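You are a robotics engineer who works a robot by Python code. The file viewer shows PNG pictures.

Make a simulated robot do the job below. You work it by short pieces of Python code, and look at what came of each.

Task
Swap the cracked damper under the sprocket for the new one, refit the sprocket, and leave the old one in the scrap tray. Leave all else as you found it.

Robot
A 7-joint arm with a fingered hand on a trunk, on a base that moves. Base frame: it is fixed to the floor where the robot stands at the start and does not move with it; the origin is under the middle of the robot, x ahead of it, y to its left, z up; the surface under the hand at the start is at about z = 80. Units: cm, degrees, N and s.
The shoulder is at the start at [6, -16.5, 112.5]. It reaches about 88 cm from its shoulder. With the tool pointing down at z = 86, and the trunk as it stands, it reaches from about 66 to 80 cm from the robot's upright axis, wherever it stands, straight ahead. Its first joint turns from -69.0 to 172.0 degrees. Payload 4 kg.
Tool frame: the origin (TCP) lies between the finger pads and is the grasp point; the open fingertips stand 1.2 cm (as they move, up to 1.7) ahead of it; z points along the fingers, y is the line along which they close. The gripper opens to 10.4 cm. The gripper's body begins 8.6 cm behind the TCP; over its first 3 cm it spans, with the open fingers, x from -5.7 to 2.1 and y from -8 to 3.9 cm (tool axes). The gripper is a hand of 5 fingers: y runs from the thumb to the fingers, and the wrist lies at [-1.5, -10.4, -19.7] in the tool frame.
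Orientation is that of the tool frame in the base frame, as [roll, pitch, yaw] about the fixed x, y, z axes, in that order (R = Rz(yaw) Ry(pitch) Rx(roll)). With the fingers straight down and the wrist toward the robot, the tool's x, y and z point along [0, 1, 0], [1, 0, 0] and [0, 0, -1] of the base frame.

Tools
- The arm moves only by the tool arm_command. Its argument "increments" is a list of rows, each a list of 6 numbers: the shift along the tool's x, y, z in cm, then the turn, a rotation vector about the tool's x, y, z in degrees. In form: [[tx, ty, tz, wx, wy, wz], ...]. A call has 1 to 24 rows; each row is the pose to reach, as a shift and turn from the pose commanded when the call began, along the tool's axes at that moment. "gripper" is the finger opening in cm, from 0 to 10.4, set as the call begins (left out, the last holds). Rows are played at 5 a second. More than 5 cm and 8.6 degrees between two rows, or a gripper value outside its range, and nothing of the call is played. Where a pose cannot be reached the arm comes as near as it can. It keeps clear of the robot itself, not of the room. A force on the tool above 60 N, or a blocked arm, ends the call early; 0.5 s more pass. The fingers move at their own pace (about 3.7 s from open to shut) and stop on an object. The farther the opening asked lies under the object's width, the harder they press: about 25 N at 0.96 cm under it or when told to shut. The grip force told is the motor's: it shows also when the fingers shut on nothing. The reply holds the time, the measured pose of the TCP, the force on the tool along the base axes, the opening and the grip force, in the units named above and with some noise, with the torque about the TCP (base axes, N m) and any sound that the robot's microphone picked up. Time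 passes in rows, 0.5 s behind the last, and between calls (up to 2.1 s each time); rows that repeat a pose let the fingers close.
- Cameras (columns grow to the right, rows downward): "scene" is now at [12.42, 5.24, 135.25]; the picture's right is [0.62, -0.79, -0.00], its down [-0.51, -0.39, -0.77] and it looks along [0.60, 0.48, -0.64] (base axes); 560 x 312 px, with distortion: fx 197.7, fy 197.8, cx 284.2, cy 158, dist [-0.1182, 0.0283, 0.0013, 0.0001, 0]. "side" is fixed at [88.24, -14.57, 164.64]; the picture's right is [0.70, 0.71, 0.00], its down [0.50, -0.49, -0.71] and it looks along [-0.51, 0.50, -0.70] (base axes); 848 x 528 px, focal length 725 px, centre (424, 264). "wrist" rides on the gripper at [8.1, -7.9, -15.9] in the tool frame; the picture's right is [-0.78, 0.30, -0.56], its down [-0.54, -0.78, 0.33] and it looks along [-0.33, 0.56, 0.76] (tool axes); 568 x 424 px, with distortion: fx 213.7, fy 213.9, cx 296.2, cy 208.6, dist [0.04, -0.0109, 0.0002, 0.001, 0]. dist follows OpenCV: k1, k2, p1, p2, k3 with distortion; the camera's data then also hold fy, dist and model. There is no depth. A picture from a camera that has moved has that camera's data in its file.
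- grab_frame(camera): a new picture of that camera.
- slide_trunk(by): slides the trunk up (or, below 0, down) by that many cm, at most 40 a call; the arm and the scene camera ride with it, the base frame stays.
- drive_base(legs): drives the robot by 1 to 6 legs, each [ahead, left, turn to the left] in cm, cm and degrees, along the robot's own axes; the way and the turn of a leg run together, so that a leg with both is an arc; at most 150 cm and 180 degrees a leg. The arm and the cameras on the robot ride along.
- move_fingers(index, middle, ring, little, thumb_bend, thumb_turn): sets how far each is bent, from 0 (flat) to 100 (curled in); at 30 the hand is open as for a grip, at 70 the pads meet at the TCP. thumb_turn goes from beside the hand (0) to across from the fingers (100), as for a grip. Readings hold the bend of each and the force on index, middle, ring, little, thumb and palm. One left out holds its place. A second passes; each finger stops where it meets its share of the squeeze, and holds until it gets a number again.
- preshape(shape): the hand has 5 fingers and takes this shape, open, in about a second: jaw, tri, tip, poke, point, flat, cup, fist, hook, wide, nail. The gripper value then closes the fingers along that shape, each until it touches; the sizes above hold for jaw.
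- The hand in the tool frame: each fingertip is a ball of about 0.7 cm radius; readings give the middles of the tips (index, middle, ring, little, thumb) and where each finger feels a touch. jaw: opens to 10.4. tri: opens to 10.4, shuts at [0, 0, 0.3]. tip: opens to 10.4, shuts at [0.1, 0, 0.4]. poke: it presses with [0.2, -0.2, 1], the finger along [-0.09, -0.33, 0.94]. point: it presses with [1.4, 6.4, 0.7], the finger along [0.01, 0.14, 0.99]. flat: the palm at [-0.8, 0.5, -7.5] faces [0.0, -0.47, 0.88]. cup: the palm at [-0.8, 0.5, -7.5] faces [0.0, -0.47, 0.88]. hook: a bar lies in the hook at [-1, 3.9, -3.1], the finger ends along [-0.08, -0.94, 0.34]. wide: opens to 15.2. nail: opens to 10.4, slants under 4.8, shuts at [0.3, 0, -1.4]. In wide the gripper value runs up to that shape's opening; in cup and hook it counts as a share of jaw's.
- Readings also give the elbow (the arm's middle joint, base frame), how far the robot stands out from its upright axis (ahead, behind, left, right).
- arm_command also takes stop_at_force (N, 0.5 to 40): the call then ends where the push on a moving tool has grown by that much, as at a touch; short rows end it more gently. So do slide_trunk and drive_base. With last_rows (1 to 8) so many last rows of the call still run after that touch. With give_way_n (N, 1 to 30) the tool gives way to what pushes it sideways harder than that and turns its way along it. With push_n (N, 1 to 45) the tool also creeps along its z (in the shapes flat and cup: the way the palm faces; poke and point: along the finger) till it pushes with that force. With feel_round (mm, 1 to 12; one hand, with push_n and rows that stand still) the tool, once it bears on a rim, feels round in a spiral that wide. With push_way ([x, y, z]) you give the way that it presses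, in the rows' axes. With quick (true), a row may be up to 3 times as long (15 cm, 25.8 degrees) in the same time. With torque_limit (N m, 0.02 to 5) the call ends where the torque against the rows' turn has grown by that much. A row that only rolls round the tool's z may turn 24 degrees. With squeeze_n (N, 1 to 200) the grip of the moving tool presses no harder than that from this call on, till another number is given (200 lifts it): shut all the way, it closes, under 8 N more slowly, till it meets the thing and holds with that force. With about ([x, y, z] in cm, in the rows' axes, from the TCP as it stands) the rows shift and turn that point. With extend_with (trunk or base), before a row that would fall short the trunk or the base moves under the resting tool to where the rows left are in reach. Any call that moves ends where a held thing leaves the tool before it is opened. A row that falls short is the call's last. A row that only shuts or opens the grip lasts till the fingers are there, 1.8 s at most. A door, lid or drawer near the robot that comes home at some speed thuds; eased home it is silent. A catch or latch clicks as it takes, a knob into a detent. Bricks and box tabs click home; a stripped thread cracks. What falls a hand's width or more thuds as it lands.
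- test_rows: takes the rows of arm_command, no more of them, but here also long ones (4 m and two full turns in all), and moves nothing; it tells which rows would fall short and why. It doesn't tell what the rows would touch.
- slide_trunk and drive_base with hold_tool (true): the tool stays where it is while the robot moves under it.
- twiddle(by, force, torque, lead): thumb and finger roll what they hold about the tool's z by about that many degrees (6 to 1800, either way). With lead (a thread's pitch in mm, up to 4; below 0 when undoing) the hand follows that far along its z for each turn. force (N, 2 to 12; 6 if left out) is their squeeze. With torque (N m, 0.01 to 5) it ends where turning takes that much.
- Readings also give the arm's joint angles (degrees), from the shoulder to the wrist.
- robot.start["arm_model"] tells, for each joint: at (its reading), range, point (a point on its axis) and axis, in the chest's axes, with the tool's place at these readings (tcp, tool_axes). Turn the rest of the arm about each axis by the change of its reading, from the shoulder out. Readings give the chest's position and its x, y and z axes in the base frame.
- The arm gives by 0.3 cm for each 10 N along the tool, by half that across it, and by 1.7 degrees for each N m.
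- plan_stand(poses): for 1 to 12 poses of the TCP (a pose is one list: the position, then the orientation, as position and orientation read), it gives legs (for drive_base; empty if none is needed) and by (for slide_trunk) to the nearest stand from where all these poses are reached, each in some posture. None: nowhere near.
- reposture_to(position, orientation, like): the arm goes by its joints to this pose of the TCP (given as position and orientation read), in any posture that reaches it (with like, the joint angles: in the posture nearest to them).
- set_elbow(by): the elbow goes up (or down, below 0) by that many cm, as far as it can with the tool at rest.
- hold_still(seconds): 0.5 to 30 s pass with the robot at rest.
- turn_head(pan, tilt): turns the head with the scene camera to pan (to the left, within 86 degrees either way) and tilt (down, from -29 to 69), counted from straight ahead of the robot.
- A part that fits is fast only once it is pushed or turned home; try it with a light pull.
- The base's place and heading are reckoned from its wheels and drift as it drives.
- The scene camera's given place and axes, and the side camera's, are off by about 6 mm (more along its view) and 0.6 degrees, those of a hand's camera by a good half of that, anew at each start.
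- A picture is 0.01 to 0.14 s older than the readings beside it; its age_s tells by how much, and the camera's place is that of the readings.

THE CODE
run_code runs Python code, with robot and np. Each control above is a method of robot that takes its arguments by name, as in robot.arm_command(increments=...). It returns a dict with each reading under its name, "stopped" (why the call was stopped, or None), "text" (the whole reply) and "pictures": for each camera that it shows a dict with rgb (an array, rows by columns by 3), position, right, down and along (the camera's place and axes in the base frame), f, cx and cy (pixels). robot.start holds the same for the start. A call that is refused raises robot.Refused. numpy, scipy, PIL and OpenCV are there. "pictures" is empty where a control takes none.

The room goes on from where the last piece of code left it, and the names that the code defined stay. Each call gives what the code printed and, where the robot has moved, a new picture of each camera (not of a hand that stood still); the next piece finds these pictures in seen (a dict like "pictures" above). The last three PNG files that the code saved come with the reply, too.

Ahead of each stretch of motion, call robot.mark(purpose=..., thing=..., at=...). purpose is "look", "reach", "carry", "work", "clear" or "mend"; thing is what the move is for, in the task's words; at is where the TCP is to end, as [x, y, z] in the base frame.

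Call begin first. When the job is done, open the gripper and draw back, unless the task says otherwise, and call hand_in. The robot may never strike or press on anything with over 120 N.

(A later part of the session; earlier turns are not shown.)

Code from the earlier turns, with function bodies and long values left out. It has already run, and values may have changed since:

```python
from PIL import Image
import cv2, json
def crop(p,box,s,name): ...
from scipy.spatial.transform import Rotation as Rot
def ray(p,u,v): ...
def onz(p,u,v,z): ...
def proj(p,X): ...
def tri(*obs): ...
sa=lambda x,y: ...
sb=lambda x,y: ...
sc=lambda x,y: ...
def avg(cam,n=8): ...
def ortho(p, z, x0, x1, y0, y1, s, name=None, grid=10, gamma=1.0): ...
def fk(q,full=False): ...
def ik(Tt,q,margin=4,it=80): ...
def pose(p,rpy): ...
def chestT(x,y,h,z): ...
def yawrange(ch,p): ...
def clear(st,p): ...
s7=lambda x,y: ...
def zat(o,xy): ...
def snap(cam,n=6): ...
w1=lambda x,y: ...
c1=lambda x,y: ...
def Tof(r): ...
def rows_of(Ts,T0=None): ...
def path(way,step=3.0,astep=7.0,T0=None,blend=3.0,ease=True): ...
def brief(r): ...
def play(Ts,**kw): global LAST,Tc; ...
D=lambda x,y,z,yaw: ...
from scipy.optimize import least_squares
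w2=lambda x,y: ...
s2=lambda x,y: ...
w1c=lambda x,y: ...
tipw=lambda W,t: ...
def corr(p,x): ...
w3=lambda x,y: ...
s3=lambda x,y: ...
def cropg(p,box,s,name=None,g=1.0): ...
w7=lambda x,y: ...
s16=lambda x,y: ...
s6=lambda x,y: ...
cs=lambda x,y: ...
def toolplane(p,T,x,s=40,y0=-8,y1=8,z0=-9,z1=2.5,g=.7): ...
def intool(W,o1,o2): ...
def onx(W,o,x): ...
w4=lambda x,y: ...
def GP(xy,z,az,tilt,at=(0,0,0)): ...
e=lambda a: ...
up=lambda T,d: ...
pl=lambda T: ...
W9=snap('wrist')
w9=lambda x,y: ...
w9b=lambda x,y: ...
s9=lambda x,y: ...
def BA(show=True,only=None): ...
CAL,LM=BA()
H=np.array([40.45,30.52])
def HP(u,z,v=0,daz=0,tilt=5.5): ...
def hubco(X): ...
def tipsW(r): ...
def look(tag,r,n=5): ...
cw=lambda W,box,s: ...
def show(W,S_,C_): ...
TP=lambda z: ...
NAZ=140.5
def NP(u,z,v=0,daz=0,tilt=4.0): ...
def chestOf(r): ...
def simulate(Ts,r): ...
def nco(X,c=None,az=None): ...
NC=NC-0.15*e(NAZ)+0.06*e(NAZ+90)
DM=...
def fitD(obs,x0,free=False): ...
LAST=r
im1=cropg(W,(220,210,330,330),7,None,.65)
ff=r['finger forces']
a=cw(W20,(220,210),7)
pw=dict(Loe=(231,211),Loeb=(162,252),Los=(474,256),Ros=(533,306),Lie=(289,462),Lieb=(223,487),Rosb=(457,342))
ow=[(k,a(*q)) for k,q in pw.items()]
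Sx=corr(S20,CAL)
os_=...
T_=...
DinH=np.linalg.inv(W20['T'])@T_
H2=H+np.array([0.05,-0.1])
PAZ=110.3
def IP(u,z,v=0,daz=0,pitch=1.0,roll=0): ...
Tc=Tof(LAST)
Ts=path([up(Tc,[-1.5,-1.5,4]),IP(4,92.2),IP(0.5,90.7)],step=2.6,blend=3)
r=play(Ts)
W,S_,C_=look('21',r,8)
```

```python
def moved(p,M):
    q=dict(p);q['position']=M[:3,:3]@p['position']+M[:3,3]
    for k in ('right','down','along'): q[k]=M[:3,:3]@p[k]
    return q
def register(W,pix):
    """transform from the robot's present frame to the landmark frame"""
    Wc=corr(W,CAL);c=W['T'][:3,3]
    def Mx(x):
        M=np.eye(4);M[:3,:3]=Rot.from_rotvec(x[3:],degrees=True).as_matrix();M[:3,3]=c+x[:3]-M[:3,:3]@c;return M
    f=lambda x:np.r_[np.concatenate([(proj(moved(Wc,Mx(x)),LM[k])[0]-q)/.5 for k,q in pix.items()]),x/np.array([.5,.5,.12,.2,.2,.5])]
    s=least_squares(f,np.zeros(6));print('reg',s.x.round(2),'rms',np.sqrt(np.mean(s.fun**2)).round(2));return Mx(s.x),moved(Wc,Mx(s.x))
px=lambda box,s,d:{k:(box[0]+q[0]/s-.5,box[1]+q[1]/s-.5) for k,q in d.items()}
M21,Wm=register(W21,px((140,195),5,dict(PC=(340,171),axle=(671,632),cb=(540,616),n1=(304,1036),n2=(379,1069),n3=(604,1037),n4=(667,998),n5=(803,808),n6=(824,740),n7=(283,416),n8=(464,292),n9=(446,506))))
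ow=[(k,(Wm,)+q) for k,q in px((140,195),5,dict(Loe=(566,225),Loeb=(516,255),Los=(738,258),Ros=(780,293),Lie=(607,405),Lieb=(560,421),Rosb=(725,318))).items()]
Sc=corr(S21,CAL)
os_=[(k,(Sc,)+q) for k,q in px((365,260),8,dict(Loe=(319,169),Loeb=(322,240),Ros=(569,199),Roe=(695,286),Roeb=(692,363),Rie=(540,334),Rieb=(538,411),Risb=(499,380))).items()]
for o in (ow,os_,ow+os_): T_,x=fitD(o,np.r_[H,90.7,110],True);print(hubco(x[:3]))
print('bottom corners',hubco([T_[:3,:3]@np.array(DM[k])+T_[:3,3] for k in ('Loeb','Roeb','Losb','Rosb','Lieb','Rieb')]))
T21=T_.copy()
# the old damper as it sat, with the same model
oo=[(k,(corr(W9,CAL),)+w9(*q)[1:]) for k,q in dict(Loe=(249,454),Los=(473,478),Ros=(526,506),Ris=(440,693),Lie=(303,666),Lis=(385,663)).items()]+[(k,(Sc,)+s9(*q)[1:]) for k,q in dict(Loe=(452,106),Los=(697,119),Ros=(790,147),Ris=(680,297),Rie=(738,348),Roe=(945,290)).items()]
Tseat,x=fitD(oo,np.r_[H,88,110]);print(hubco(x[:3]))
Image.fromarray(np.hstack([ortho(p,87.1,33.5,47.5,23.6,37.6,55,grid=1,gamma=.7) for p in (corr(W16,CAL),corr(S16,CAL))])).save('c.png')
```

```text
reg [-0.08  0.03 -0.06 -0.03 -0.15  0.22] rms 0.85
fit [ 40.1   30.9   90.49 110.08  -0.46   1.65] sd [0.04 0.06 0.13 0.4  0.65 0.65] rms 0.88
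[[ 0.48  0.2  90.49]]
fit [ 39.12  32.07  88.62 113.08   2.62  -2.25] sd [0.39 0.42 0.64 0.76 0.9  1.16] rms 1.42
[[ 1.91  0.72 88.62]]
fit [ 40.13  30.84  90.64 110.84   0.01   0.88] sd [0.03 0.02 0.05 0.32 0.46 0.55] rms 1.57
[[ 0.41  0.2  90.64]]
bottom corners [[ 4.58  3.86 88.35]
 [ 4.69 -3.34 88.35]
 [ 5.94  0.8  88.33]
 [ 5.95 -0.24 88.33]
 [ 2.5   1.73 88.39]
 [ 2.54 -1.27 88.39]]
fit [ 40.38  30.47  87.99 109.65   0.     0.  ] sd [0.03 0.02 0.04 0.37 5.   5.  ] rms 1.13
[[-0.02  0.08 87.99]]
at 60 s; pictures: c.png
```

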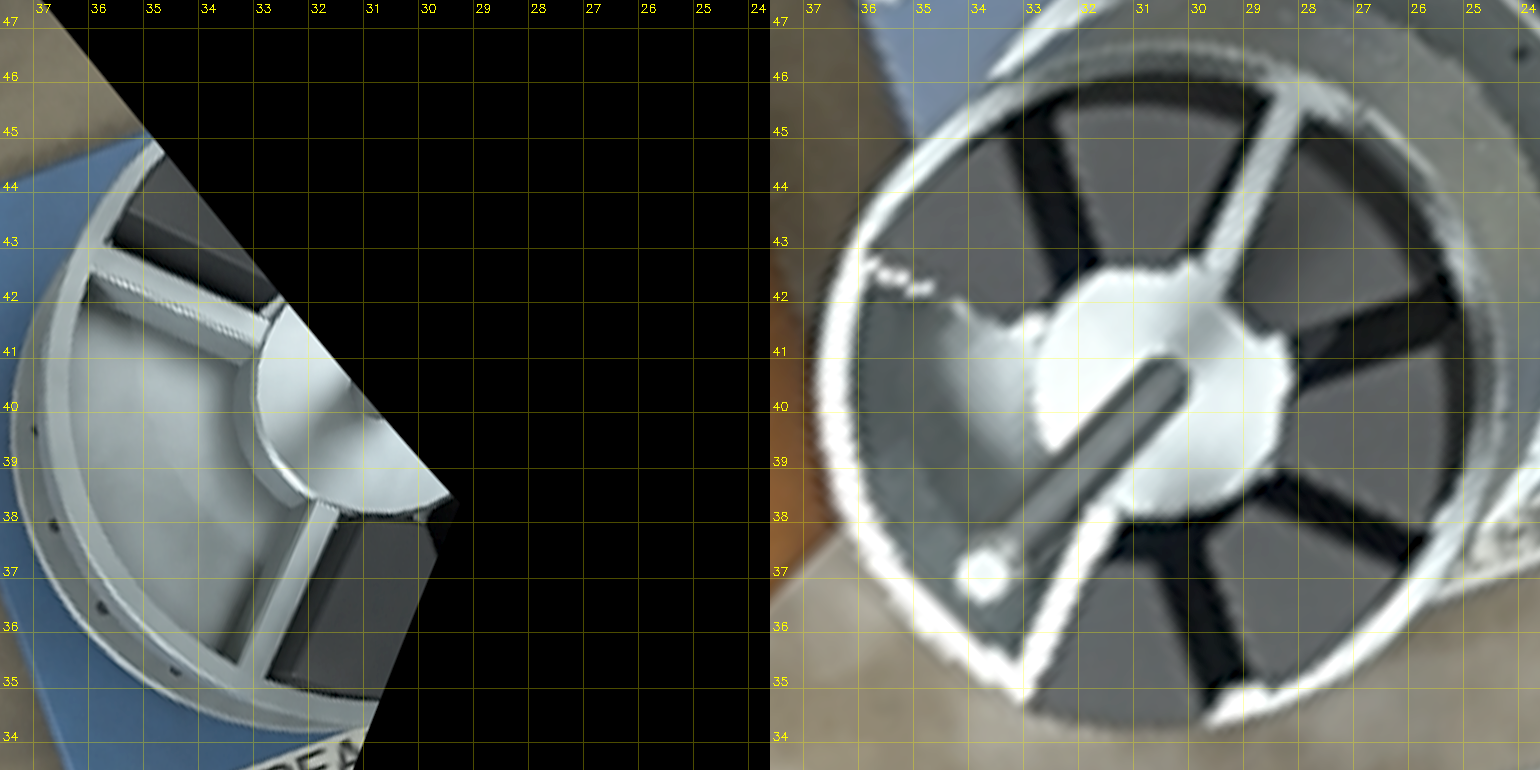

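```python
DinH=np.linalg.inv(M21@W21['T'])@T21
Mreg=M21.copy();HS=np.array([40.42,30.50])
def IP(u,z,v=0,daz=0,pitch=0.8,roll=0): return np.linalg.inv(Mreg)@pose(np.r_[HS+u*e(109.8)+v*e(199.8),z],[roll,pitch,109.8+daz])@np.linalg.inv(DinH)
Tc=Tof(LAST)
r=play([IP(.2,90.35,.08,.5),IP(0,90.0),IP(0,89.55)],stop_at_force=2.5)
W,S_,C_=look('22',r,8)
def overlay(p,T,box,s,g=.7):
    im=cropg(p,box,s,None,g).copy()
    P_=lambda k:tuple(int(round(v)) for v in (proj(p,T[:3,:3]@np.array(DM[k])+T[:3,3])[0]-box[:2]+.5)*s)
    for k in DM: cv2.circle(im,P_(k),3,(255,0,0) if not k.endswith('b') else (0,255,0),-1)
    return im
Td=Mreg@Tof(r)@DinH;print(hubco(Td[:3,3]),pl(Td))
Image.fromarray(overlay(moved(corr(W,CAL),Mreg),Td,(200,200,340,340),8)).save('a.png')
Image.fromarray(np.hstack([overlay(corr(S_,CAL),Td,(365,260,470,370),8),cropg(C_,(305,140,385,220),11,None,.7)])).save('b.png')
```

```text
stopped: None
   time: 60.5
   position: [38.34, 35.79, 89.48]
   orientation: [-179.6, -2.7, -155.8]
   ft_force: [0.8, -0.7, -0.2]
   ft_torque: [-0.03, 0.0, 0.01]
   finger_gap: 2.5
   finger_force: 7.9
   shape: fingers
   bend: [71.0, 72.0, 95.0, 96.0, 54.0, 100.0]
   finger forces: [4.3, 3.1, 0.0, 0.0, 7.8, 0.0]
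   fingertips: [[0.68, 0.5, 0.3], [-1.08, 0.45, 0.07], [-2.56, -0.67, -5.61], [-3.58, -0.79, -6.24], [0.04, -3.53, 0.41]]
   touch: [[0.6, 0.05, 0.28], [-0.98, -0.07, 0.19], -, -, [0.06, -3.06, 0.45]]
   joint angles: [42.3, 96.0, -51.1, 118.4, 123.7, -62.2, -62.6]
   elbow: [27.74, 0.94, 114.63]
   joints allow a turn about the tool's z of: [70.0, -150.0]
   chest position: [-7.2, 36.75, 112.41]
[[ 0.17 -0.01 89.54]] [40.39978690874183, 30.683416384081106, 89.53874710475732, 0.10478772487327477, 0.9828905071796005, 109.84511335791395]
at 61 s; pictures: scene, wrist, side, a.png, b.png
```

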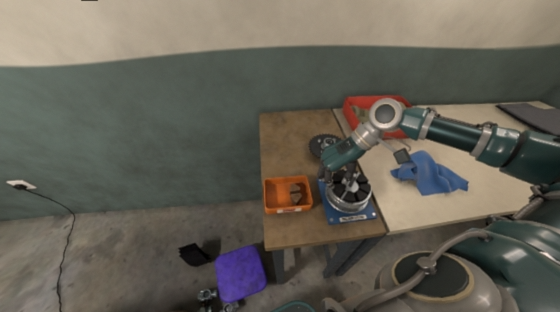

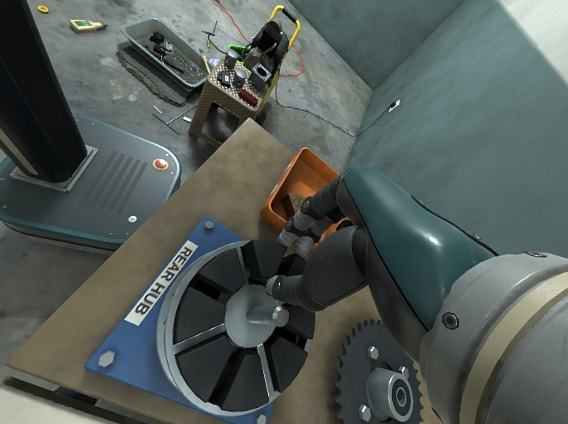

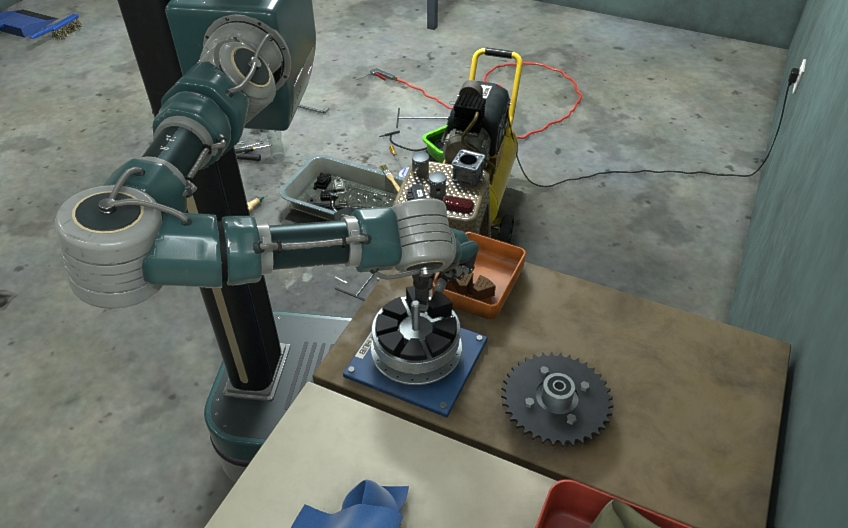

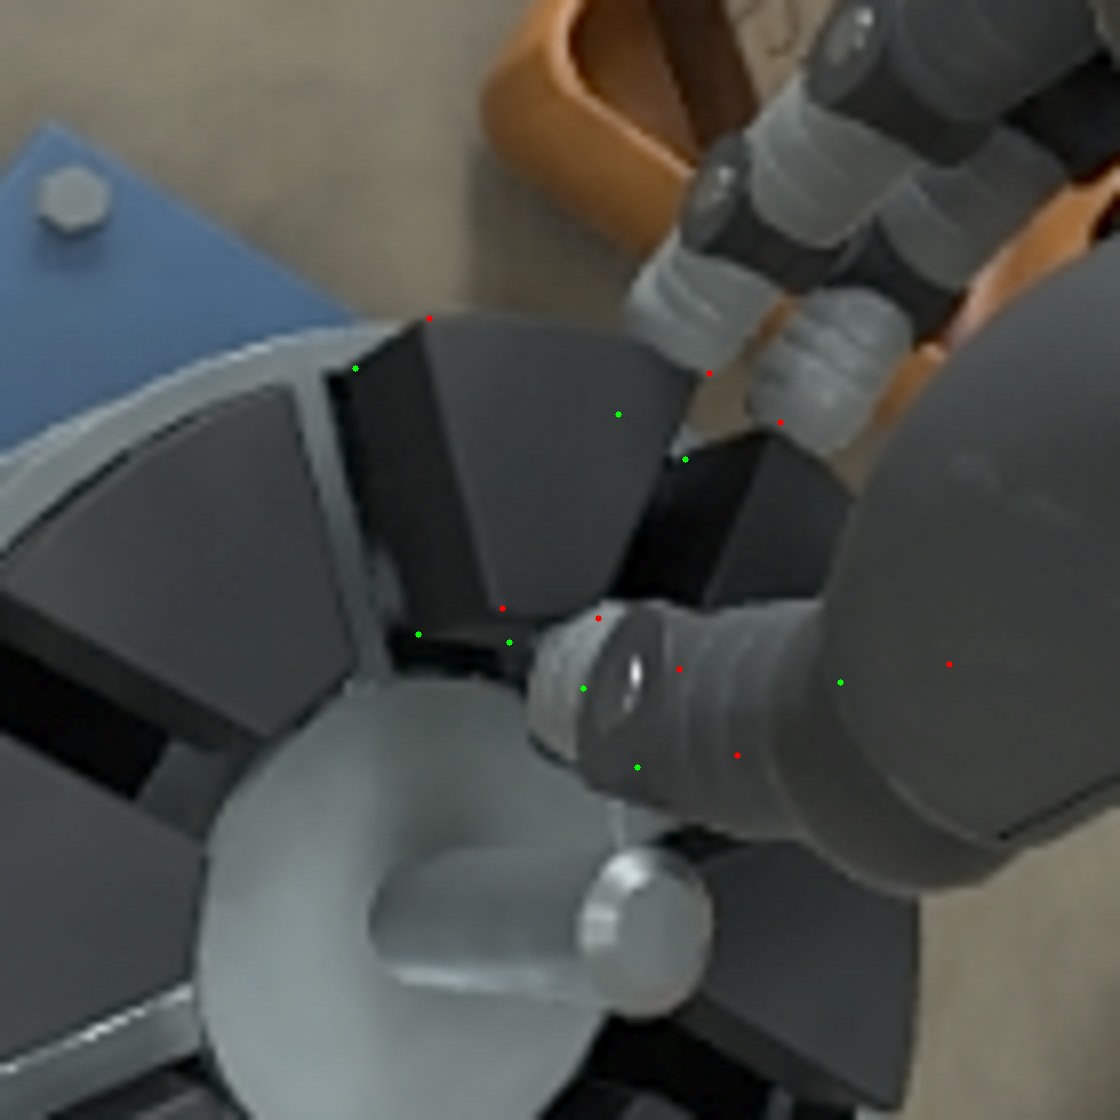

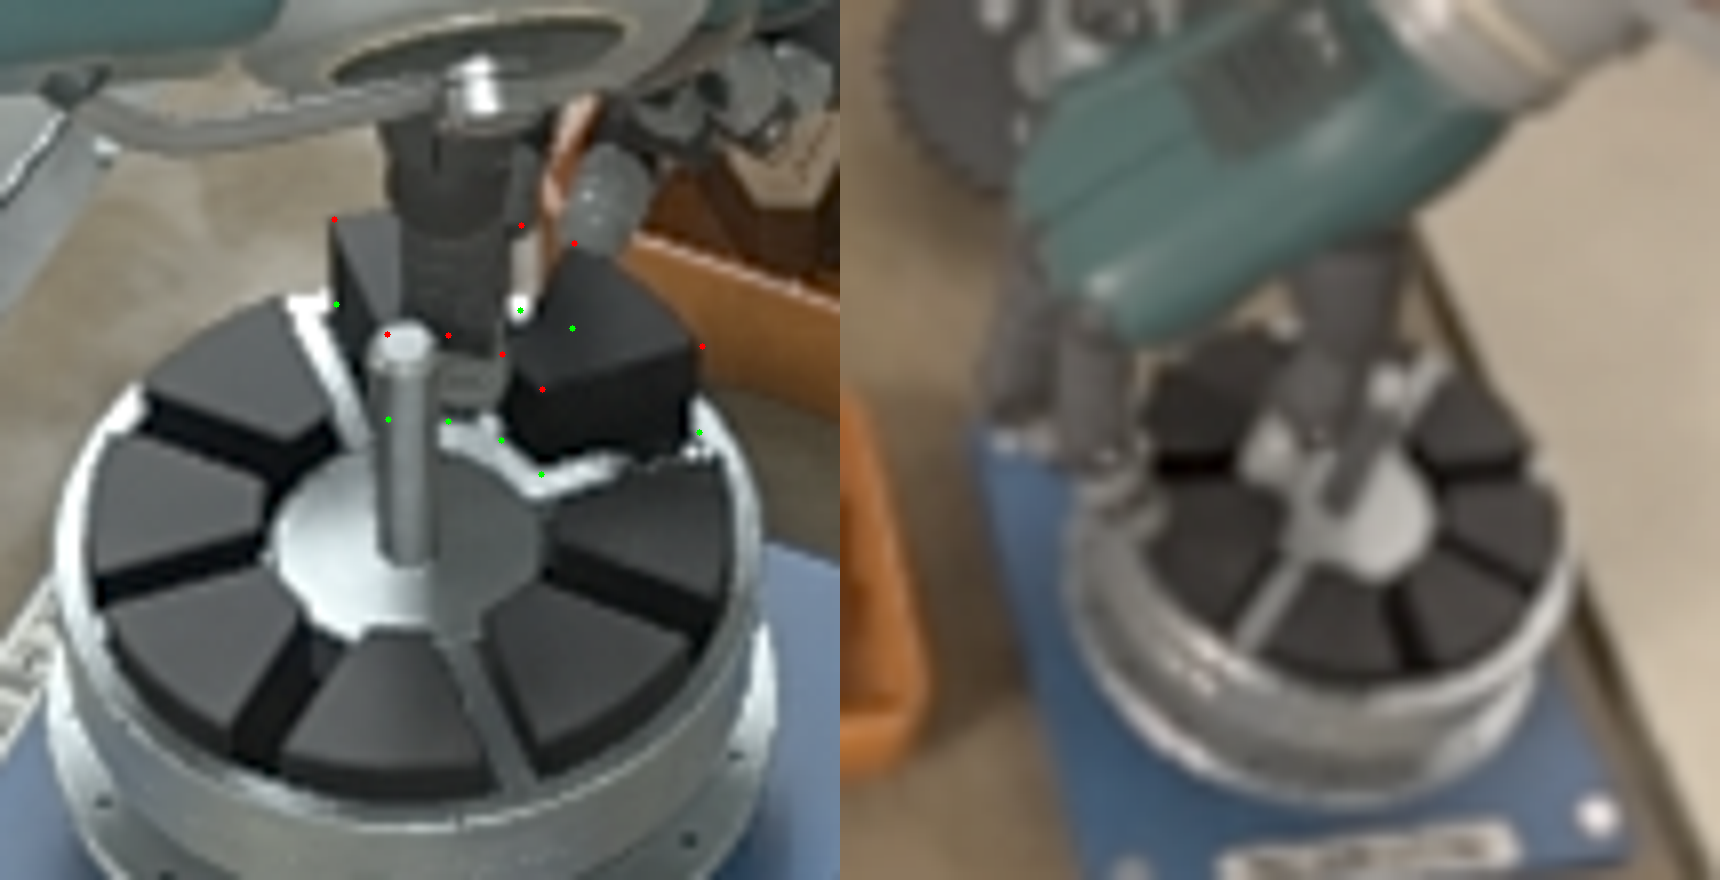

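```python
Ts=[IP(-.2,z,0.0,-.6) for z in (89.5,89.35,89.2,89.0,88.8,88.6,88.4,88.25,88.1,88.0,87.9,87.8)]
r=play(Ts,stop_at_force=3)
W,S_,C_=look('23',r,6)
Td=Mreg@Tof(r)@DinH;print(hubco(Td[:3,3]),pl(Td))
Image.fromarray(overlay(moved(corr(W,CAL),Mreg),Td,(200,200,340,340),8)).save('a.png')
Image.fromarray(np.hstack([overlay(corr(S_,CAL),Tseat,(365,260,470,370),8),cropg(C_,(305,140,385,220),11,None,.7)])).save('b.png')
```

```text
stopped: stopped in row 10: the force on the tool changed by as much as was asked; the commanded pose now lies on the row's line, as far along as the tool got
   time: 63.0
   position: [38.47, 35.6, 88.19]
   orientation: [-179.7, -2.3, -156.3]
   ft_force: [0.9, 0.3, -0.5]
   ft_torque: [0.0, 0.03, -0.04]
   finger_gap: 2.5
   finger_force: 7.8
   shape: fingers
   bend: [71.0, 72.0, 95.0, 96.0, 54.0, 100.0]
   finger forces: [4.5, 3.4, 0.0, 0.1, 8.2, 0.0]
   fingertips: [[0.68, 0.5, 0.3], [-1.08, 0.45, 0.07], [-2.56, -0.67, -5.61], [-3.58, -0.79, -6.24], [0.04, -3.53, 0.41]]
   touch: [[0.56, 0.01, 0.33], [-0.99, -0.12, 0.18], -, -, [-0.02, -3.11, 0.4]]
   joint angles: [41.2, 96.0, -52.4, 118.2, 123.0, -59.9, -63.8]
   elbow: [27.74, 0.43, 114.89]
   joints allow a turn about the tool's z of: [40.0, -150.0]
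   chest position: [-7.21, 36.75, 112.4]
   stopped in row 10: the force on the tool changed by as much as was asked; the commanded pose now lies on the row's line, as far along as the tool got
[[-0.06 -0.02 88.24]] [40.48813123398569, 30.474145838778956, 88.23812904416307, -0.28673397093536646, 0.8501800545204932, 109.33536284545019]
at 63 s; pictures: scene, wrist, side, a.png, b.png
```

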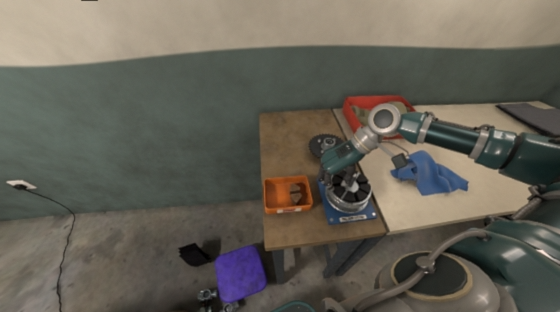

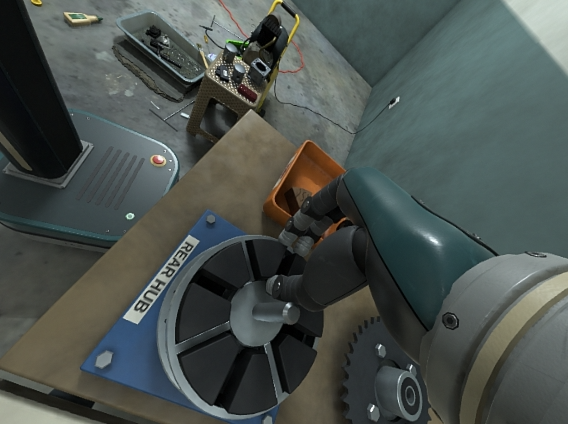

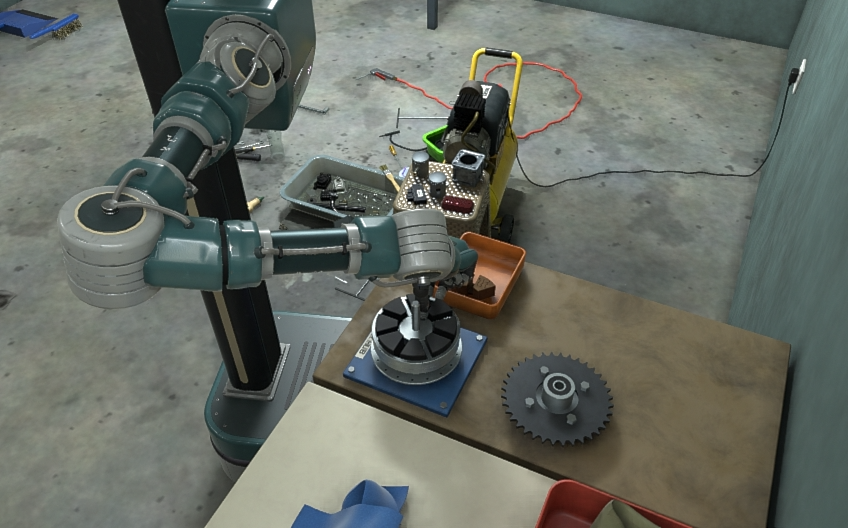

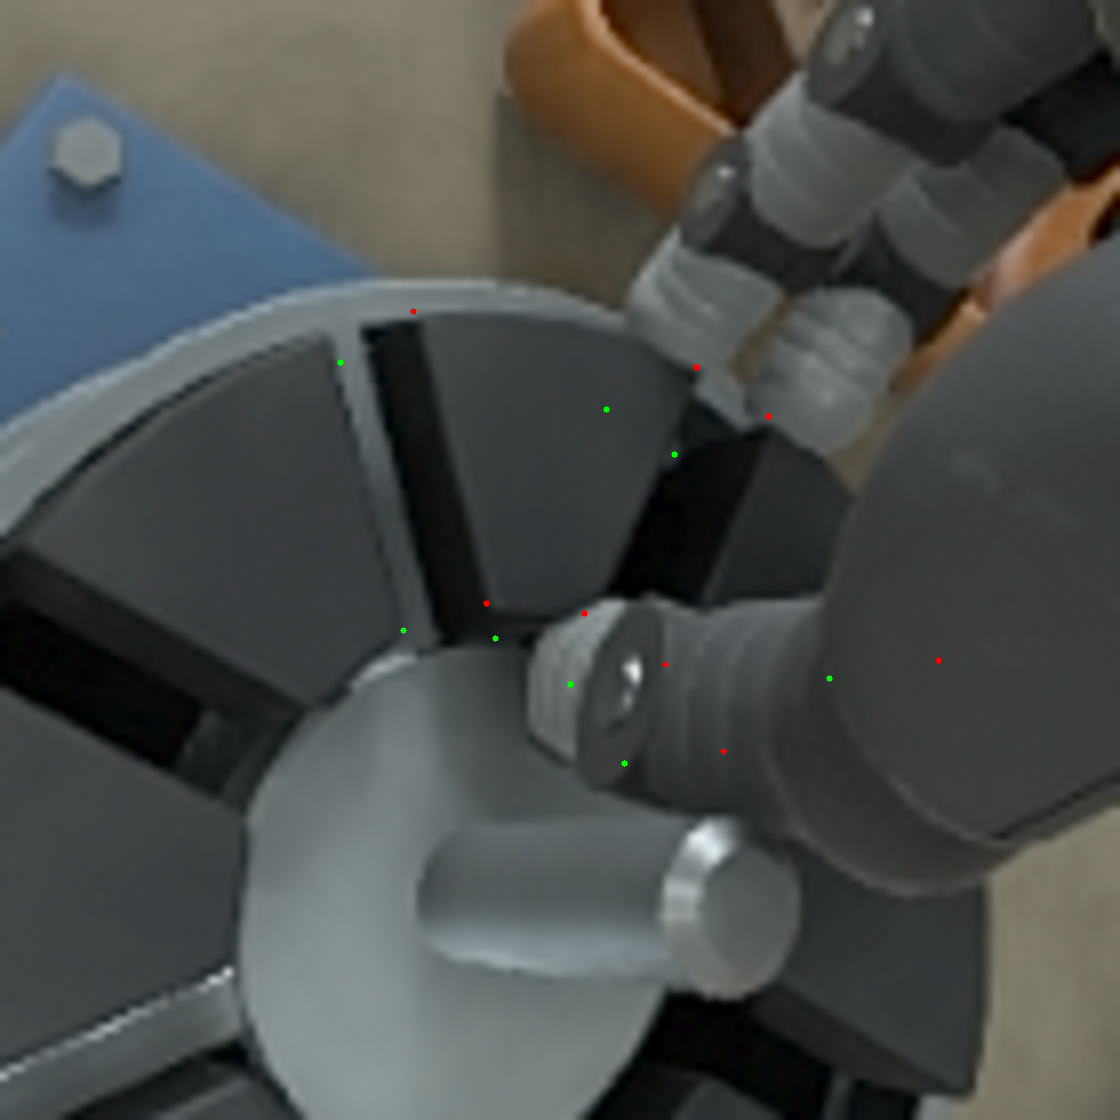

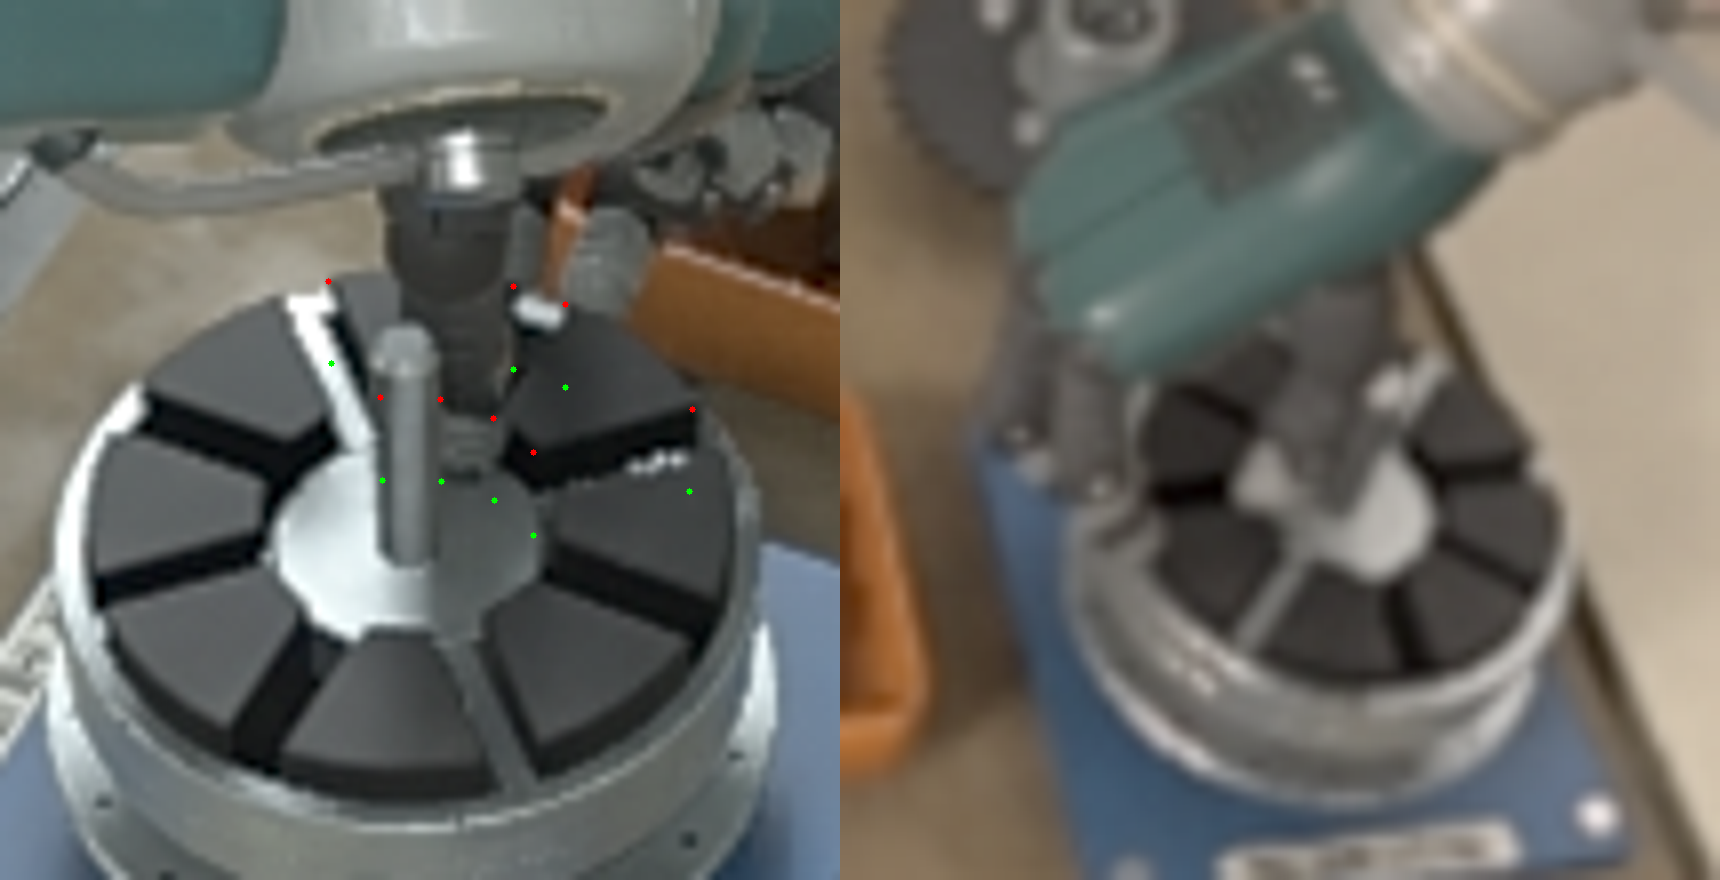

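```python
robot.mark(purpose="work",thing="new damper",at=[float(v) for v in up(Tc,-.3)[:3,3]])
r=play([up(Tc,-d) for d in (.12,.22,.32,.38)],stop_at_force=6)
W,S_,C_=look('24',r,3);im1=cropg(W,(220,210,330,330),7,None,.65)
robot.mark(purpose="clear",thing="new damper",at=[float(v) for v in up(Tc,6)[:3,3]])
r=robot.move_fingers(index=64,middle=64,thumb_bend=47.5);LAST=r;brief(r)
W,S_,C_=look('25',r,5)
Image.fromarray(np.hstack([im1,cropg(W,(220,210,330,330),7,None,.65)])).save('a.png')
Image.fromarray(np.hstack([overlay(corr(S_,CAL),Tseat,(365,260,470,370),8),cropg(C_,(305,140,385,220),11,None,.7)])).save('b.png')
```

```text
stopped: stopped in row 4: the force on the tool changed by as much as was asked; the commanded pose now lies on the row's line, as far along as the tool got
   time: 64.2
   position: [38.46, 35.56, 88.2]
   orientation: [-179.6, -2.2, -156.5]
   ft_force: [-0.9, 0.2, 2.9]
   ft_torque: [-0.07, -0.05, -0.03]
   finger_gap: 2.5
   finger_force: 8.1
   shape: fingers
   bend: [71.0, 72.0, 95.0, 96.0, 53.0, 100.0]
   finger forces: [3.1, 3.7, 0.1, 0.0, 9.3, 0.1]
   fingertips: [[0.53, 0.59, 0.34], [-1.02, 0.4, 0.06], [-2.56, -0.67, -5.61], [-3.58, -0.79, -6.24], [0.04, -3.53, 0.41]]
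   touch: [[0.53, -0.09, 0.36], [-0.92, -0.14, 0.04], -, -, [0.02, -3.46, 0.61]]
   joint angles: [41.1, 96.1, -52.4, 118.2, 122.9, -59.9, -63.8]
   elbow: [27.82, 0.65, 114.89]
   joints allow a turn about the tool's z of: [40.0, -150.0]
   chest position: [-7.25, 36.77, 112.4]
   stopped in row 4: the force on the tool changed by as much as was asked; the commanded pose now lies on the row's line, as far along as the tool got
stopped: None
   time: 65.2
   position: [38.41, 35.88, 88.2]
   orientation: [-179.6, -2.3, -156.2]
   ft_force: [-1.9, 7.4, 0.6]
   mean force: [-1.76, 4.07, 0.74]
   ft_torque: [-0.16, -0.05, 0.02]
   finger_gap: 4.4
   finger_force: 3.6
   shape: fingers
   bend: [65.0, 66.0, 95.0, 96.0, 36.0, 100.0]
   finger forces: [0.0, 0.0, 0.0, 0.0, 7.4, 0.0]
   fingertips: [[0.5, 1.44, 0.4], [-0.99, 1.42, 0.3], [-2.56, -0.67, -5.61], [-3.58, -0.79, -6.24], [-0.39, -4.43, 0.32]]
   touch: [-, -, -, -, [0.01, -5.41, -1.92]]
   joint angles: [41.1, 95.9, -52.4, 118.2, 122.8, -59.8, -63.8]
   elbow: [27.95, 0.7, 114.64]
   chest position: [-7.33, 37.01, 112.39]
at 65 s; pictures: scene, wrist, side, a.png, b.png
```

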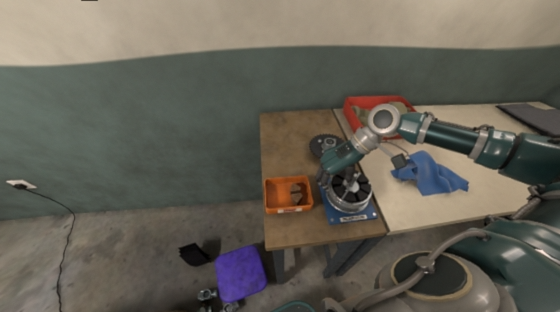

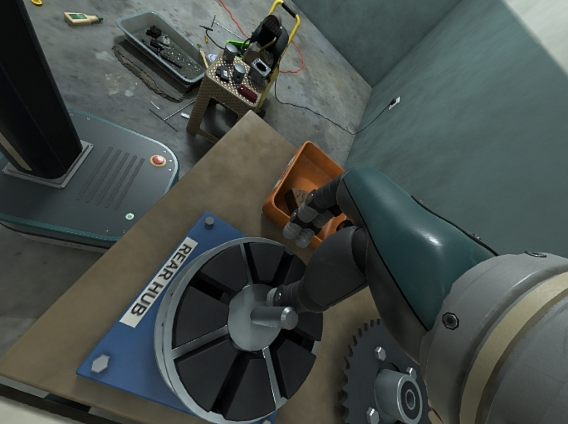

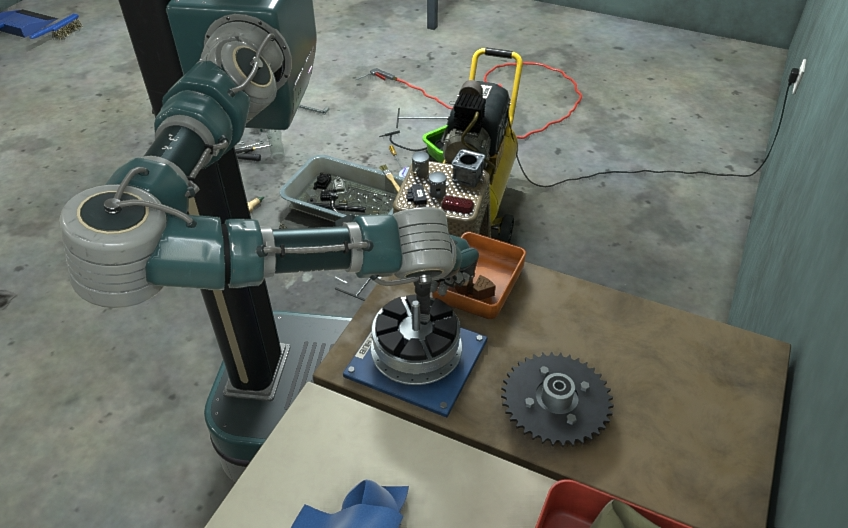

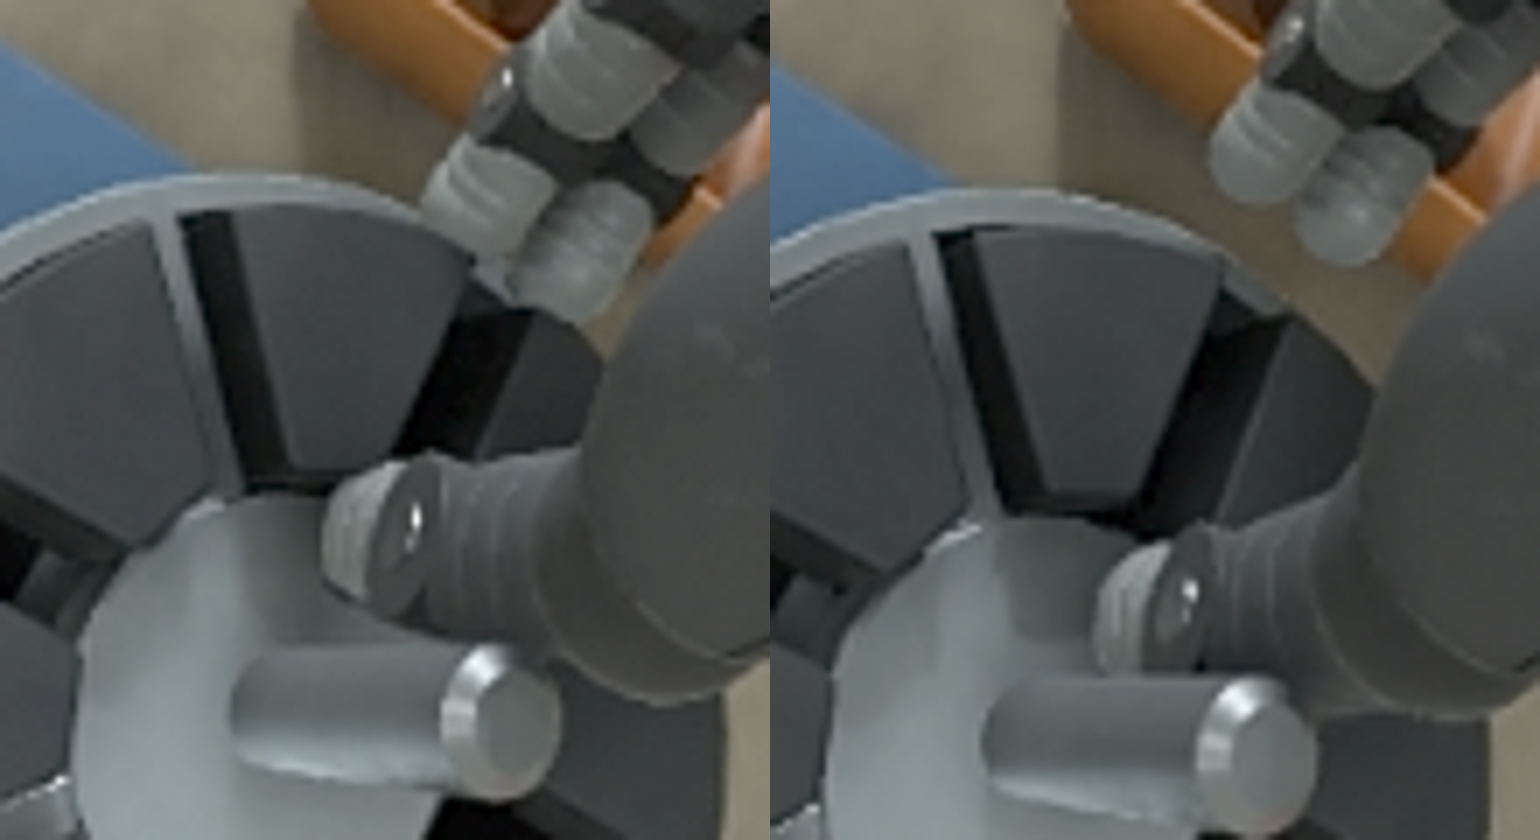

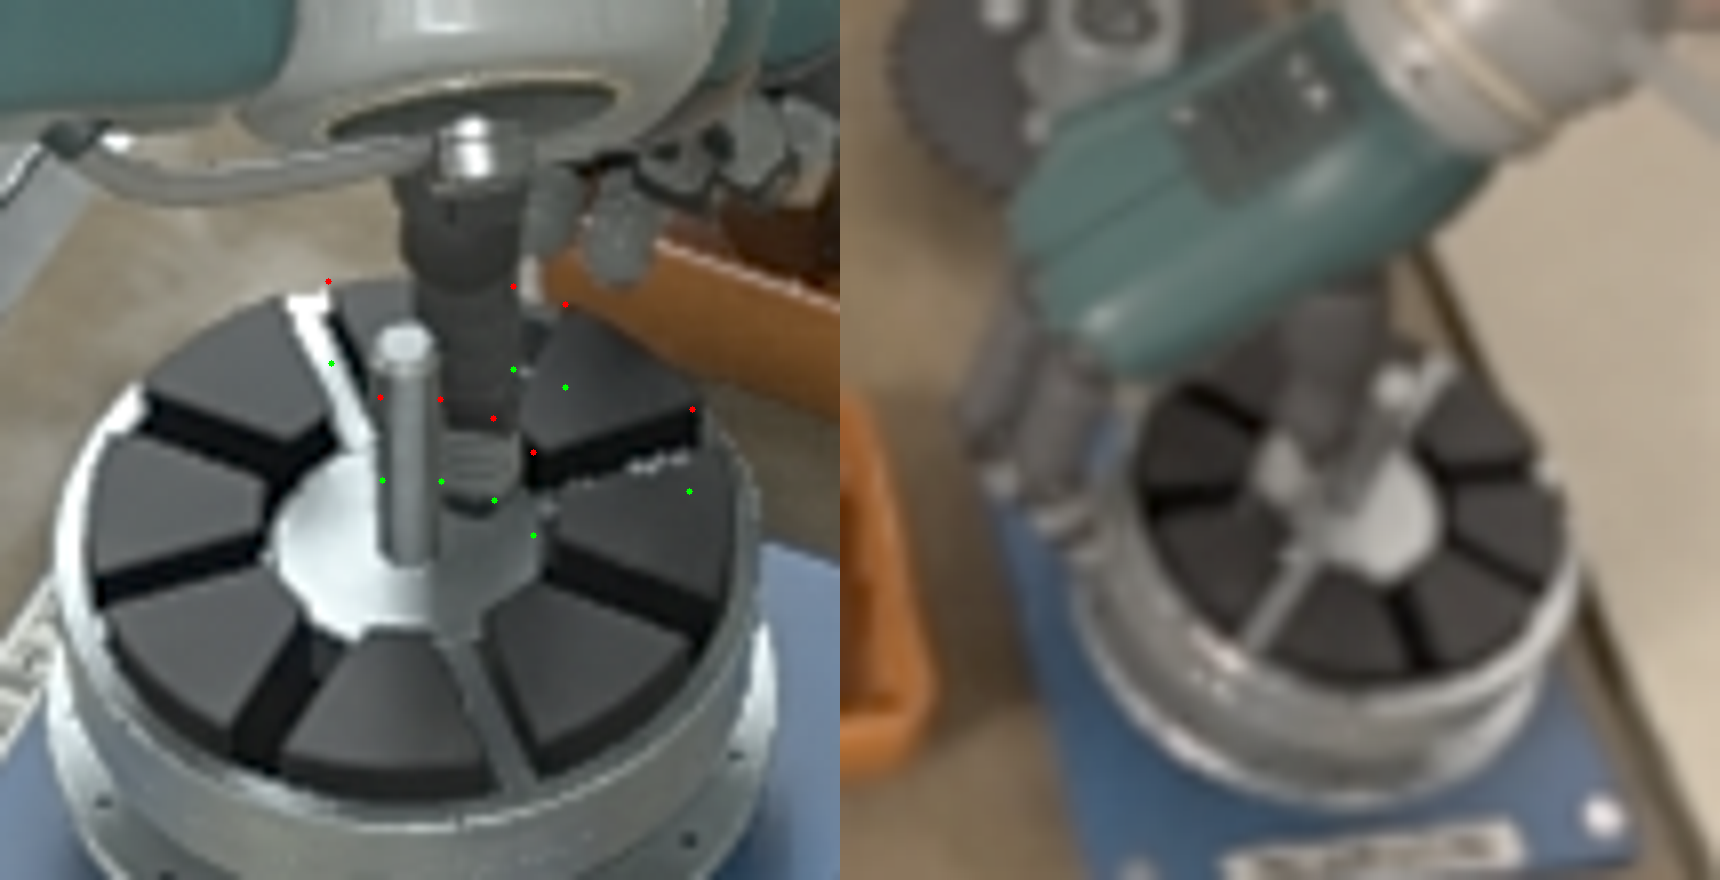

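```python
Ts=[up(Tc,np.r_[o*e(108),z]) for o,z in ((.4,.15),(.75,.6),(1.0,1.5),(1.3,3),(1.6,4.8),(1.8,6.2))]
robot.mark(purpose="clear",thing="new damper",at=[float(v) for v in Ts[-1][:3,3]])
r=play(Ts)
W,S_,C_=look('26',r,8)
cropg(W,(110,215,310,415),5,'a.png',.7)
cropg(S_,(365,285,470,380),11,'b.png',.7)
cropg(S_,(495,345,620,450),9,'c.png',.7);None
```

```text
stopped: None
   time: 66.9
   position: [37.88, 37.33, 94.45]
   orientation: [-179.8, -2.2, -156.3]
   ft_force: [-1.1, 0.6, -0.5]
   ft_torque: [-0.03, 0.01, -0.02]
   finger_gap: 5.9
   finger_force: 0.1
   shape: fingers
   bend: [65.0, 64.0, 95.0, 96.0, 33.0, 100.0]
   finger forces: [0.0, 0.0, 0.1, 0.0, 0.0, 0.0]
   fingertips: [[0.6, 1.53, 0.42], [-1.12, 1.59, 0.34], [-2.56, -0.67, -5.61], [-3.58, -0.79, -6.24], [-0.61, -5.82, 0.09]]
   joint angles: [45.9, 94.4, -44.6, 119.9, 123.7, -68.2, -54.4]
   elbow: [28.35, 0.96, 114.27]
   joints allow a turn about the tool's z of: [70.0, -150.0]
   chest position: [-7.25, 36.79, 112.41]
at 67 s; pictures: scene, wrist, side, a.png, b.png, c.png
```

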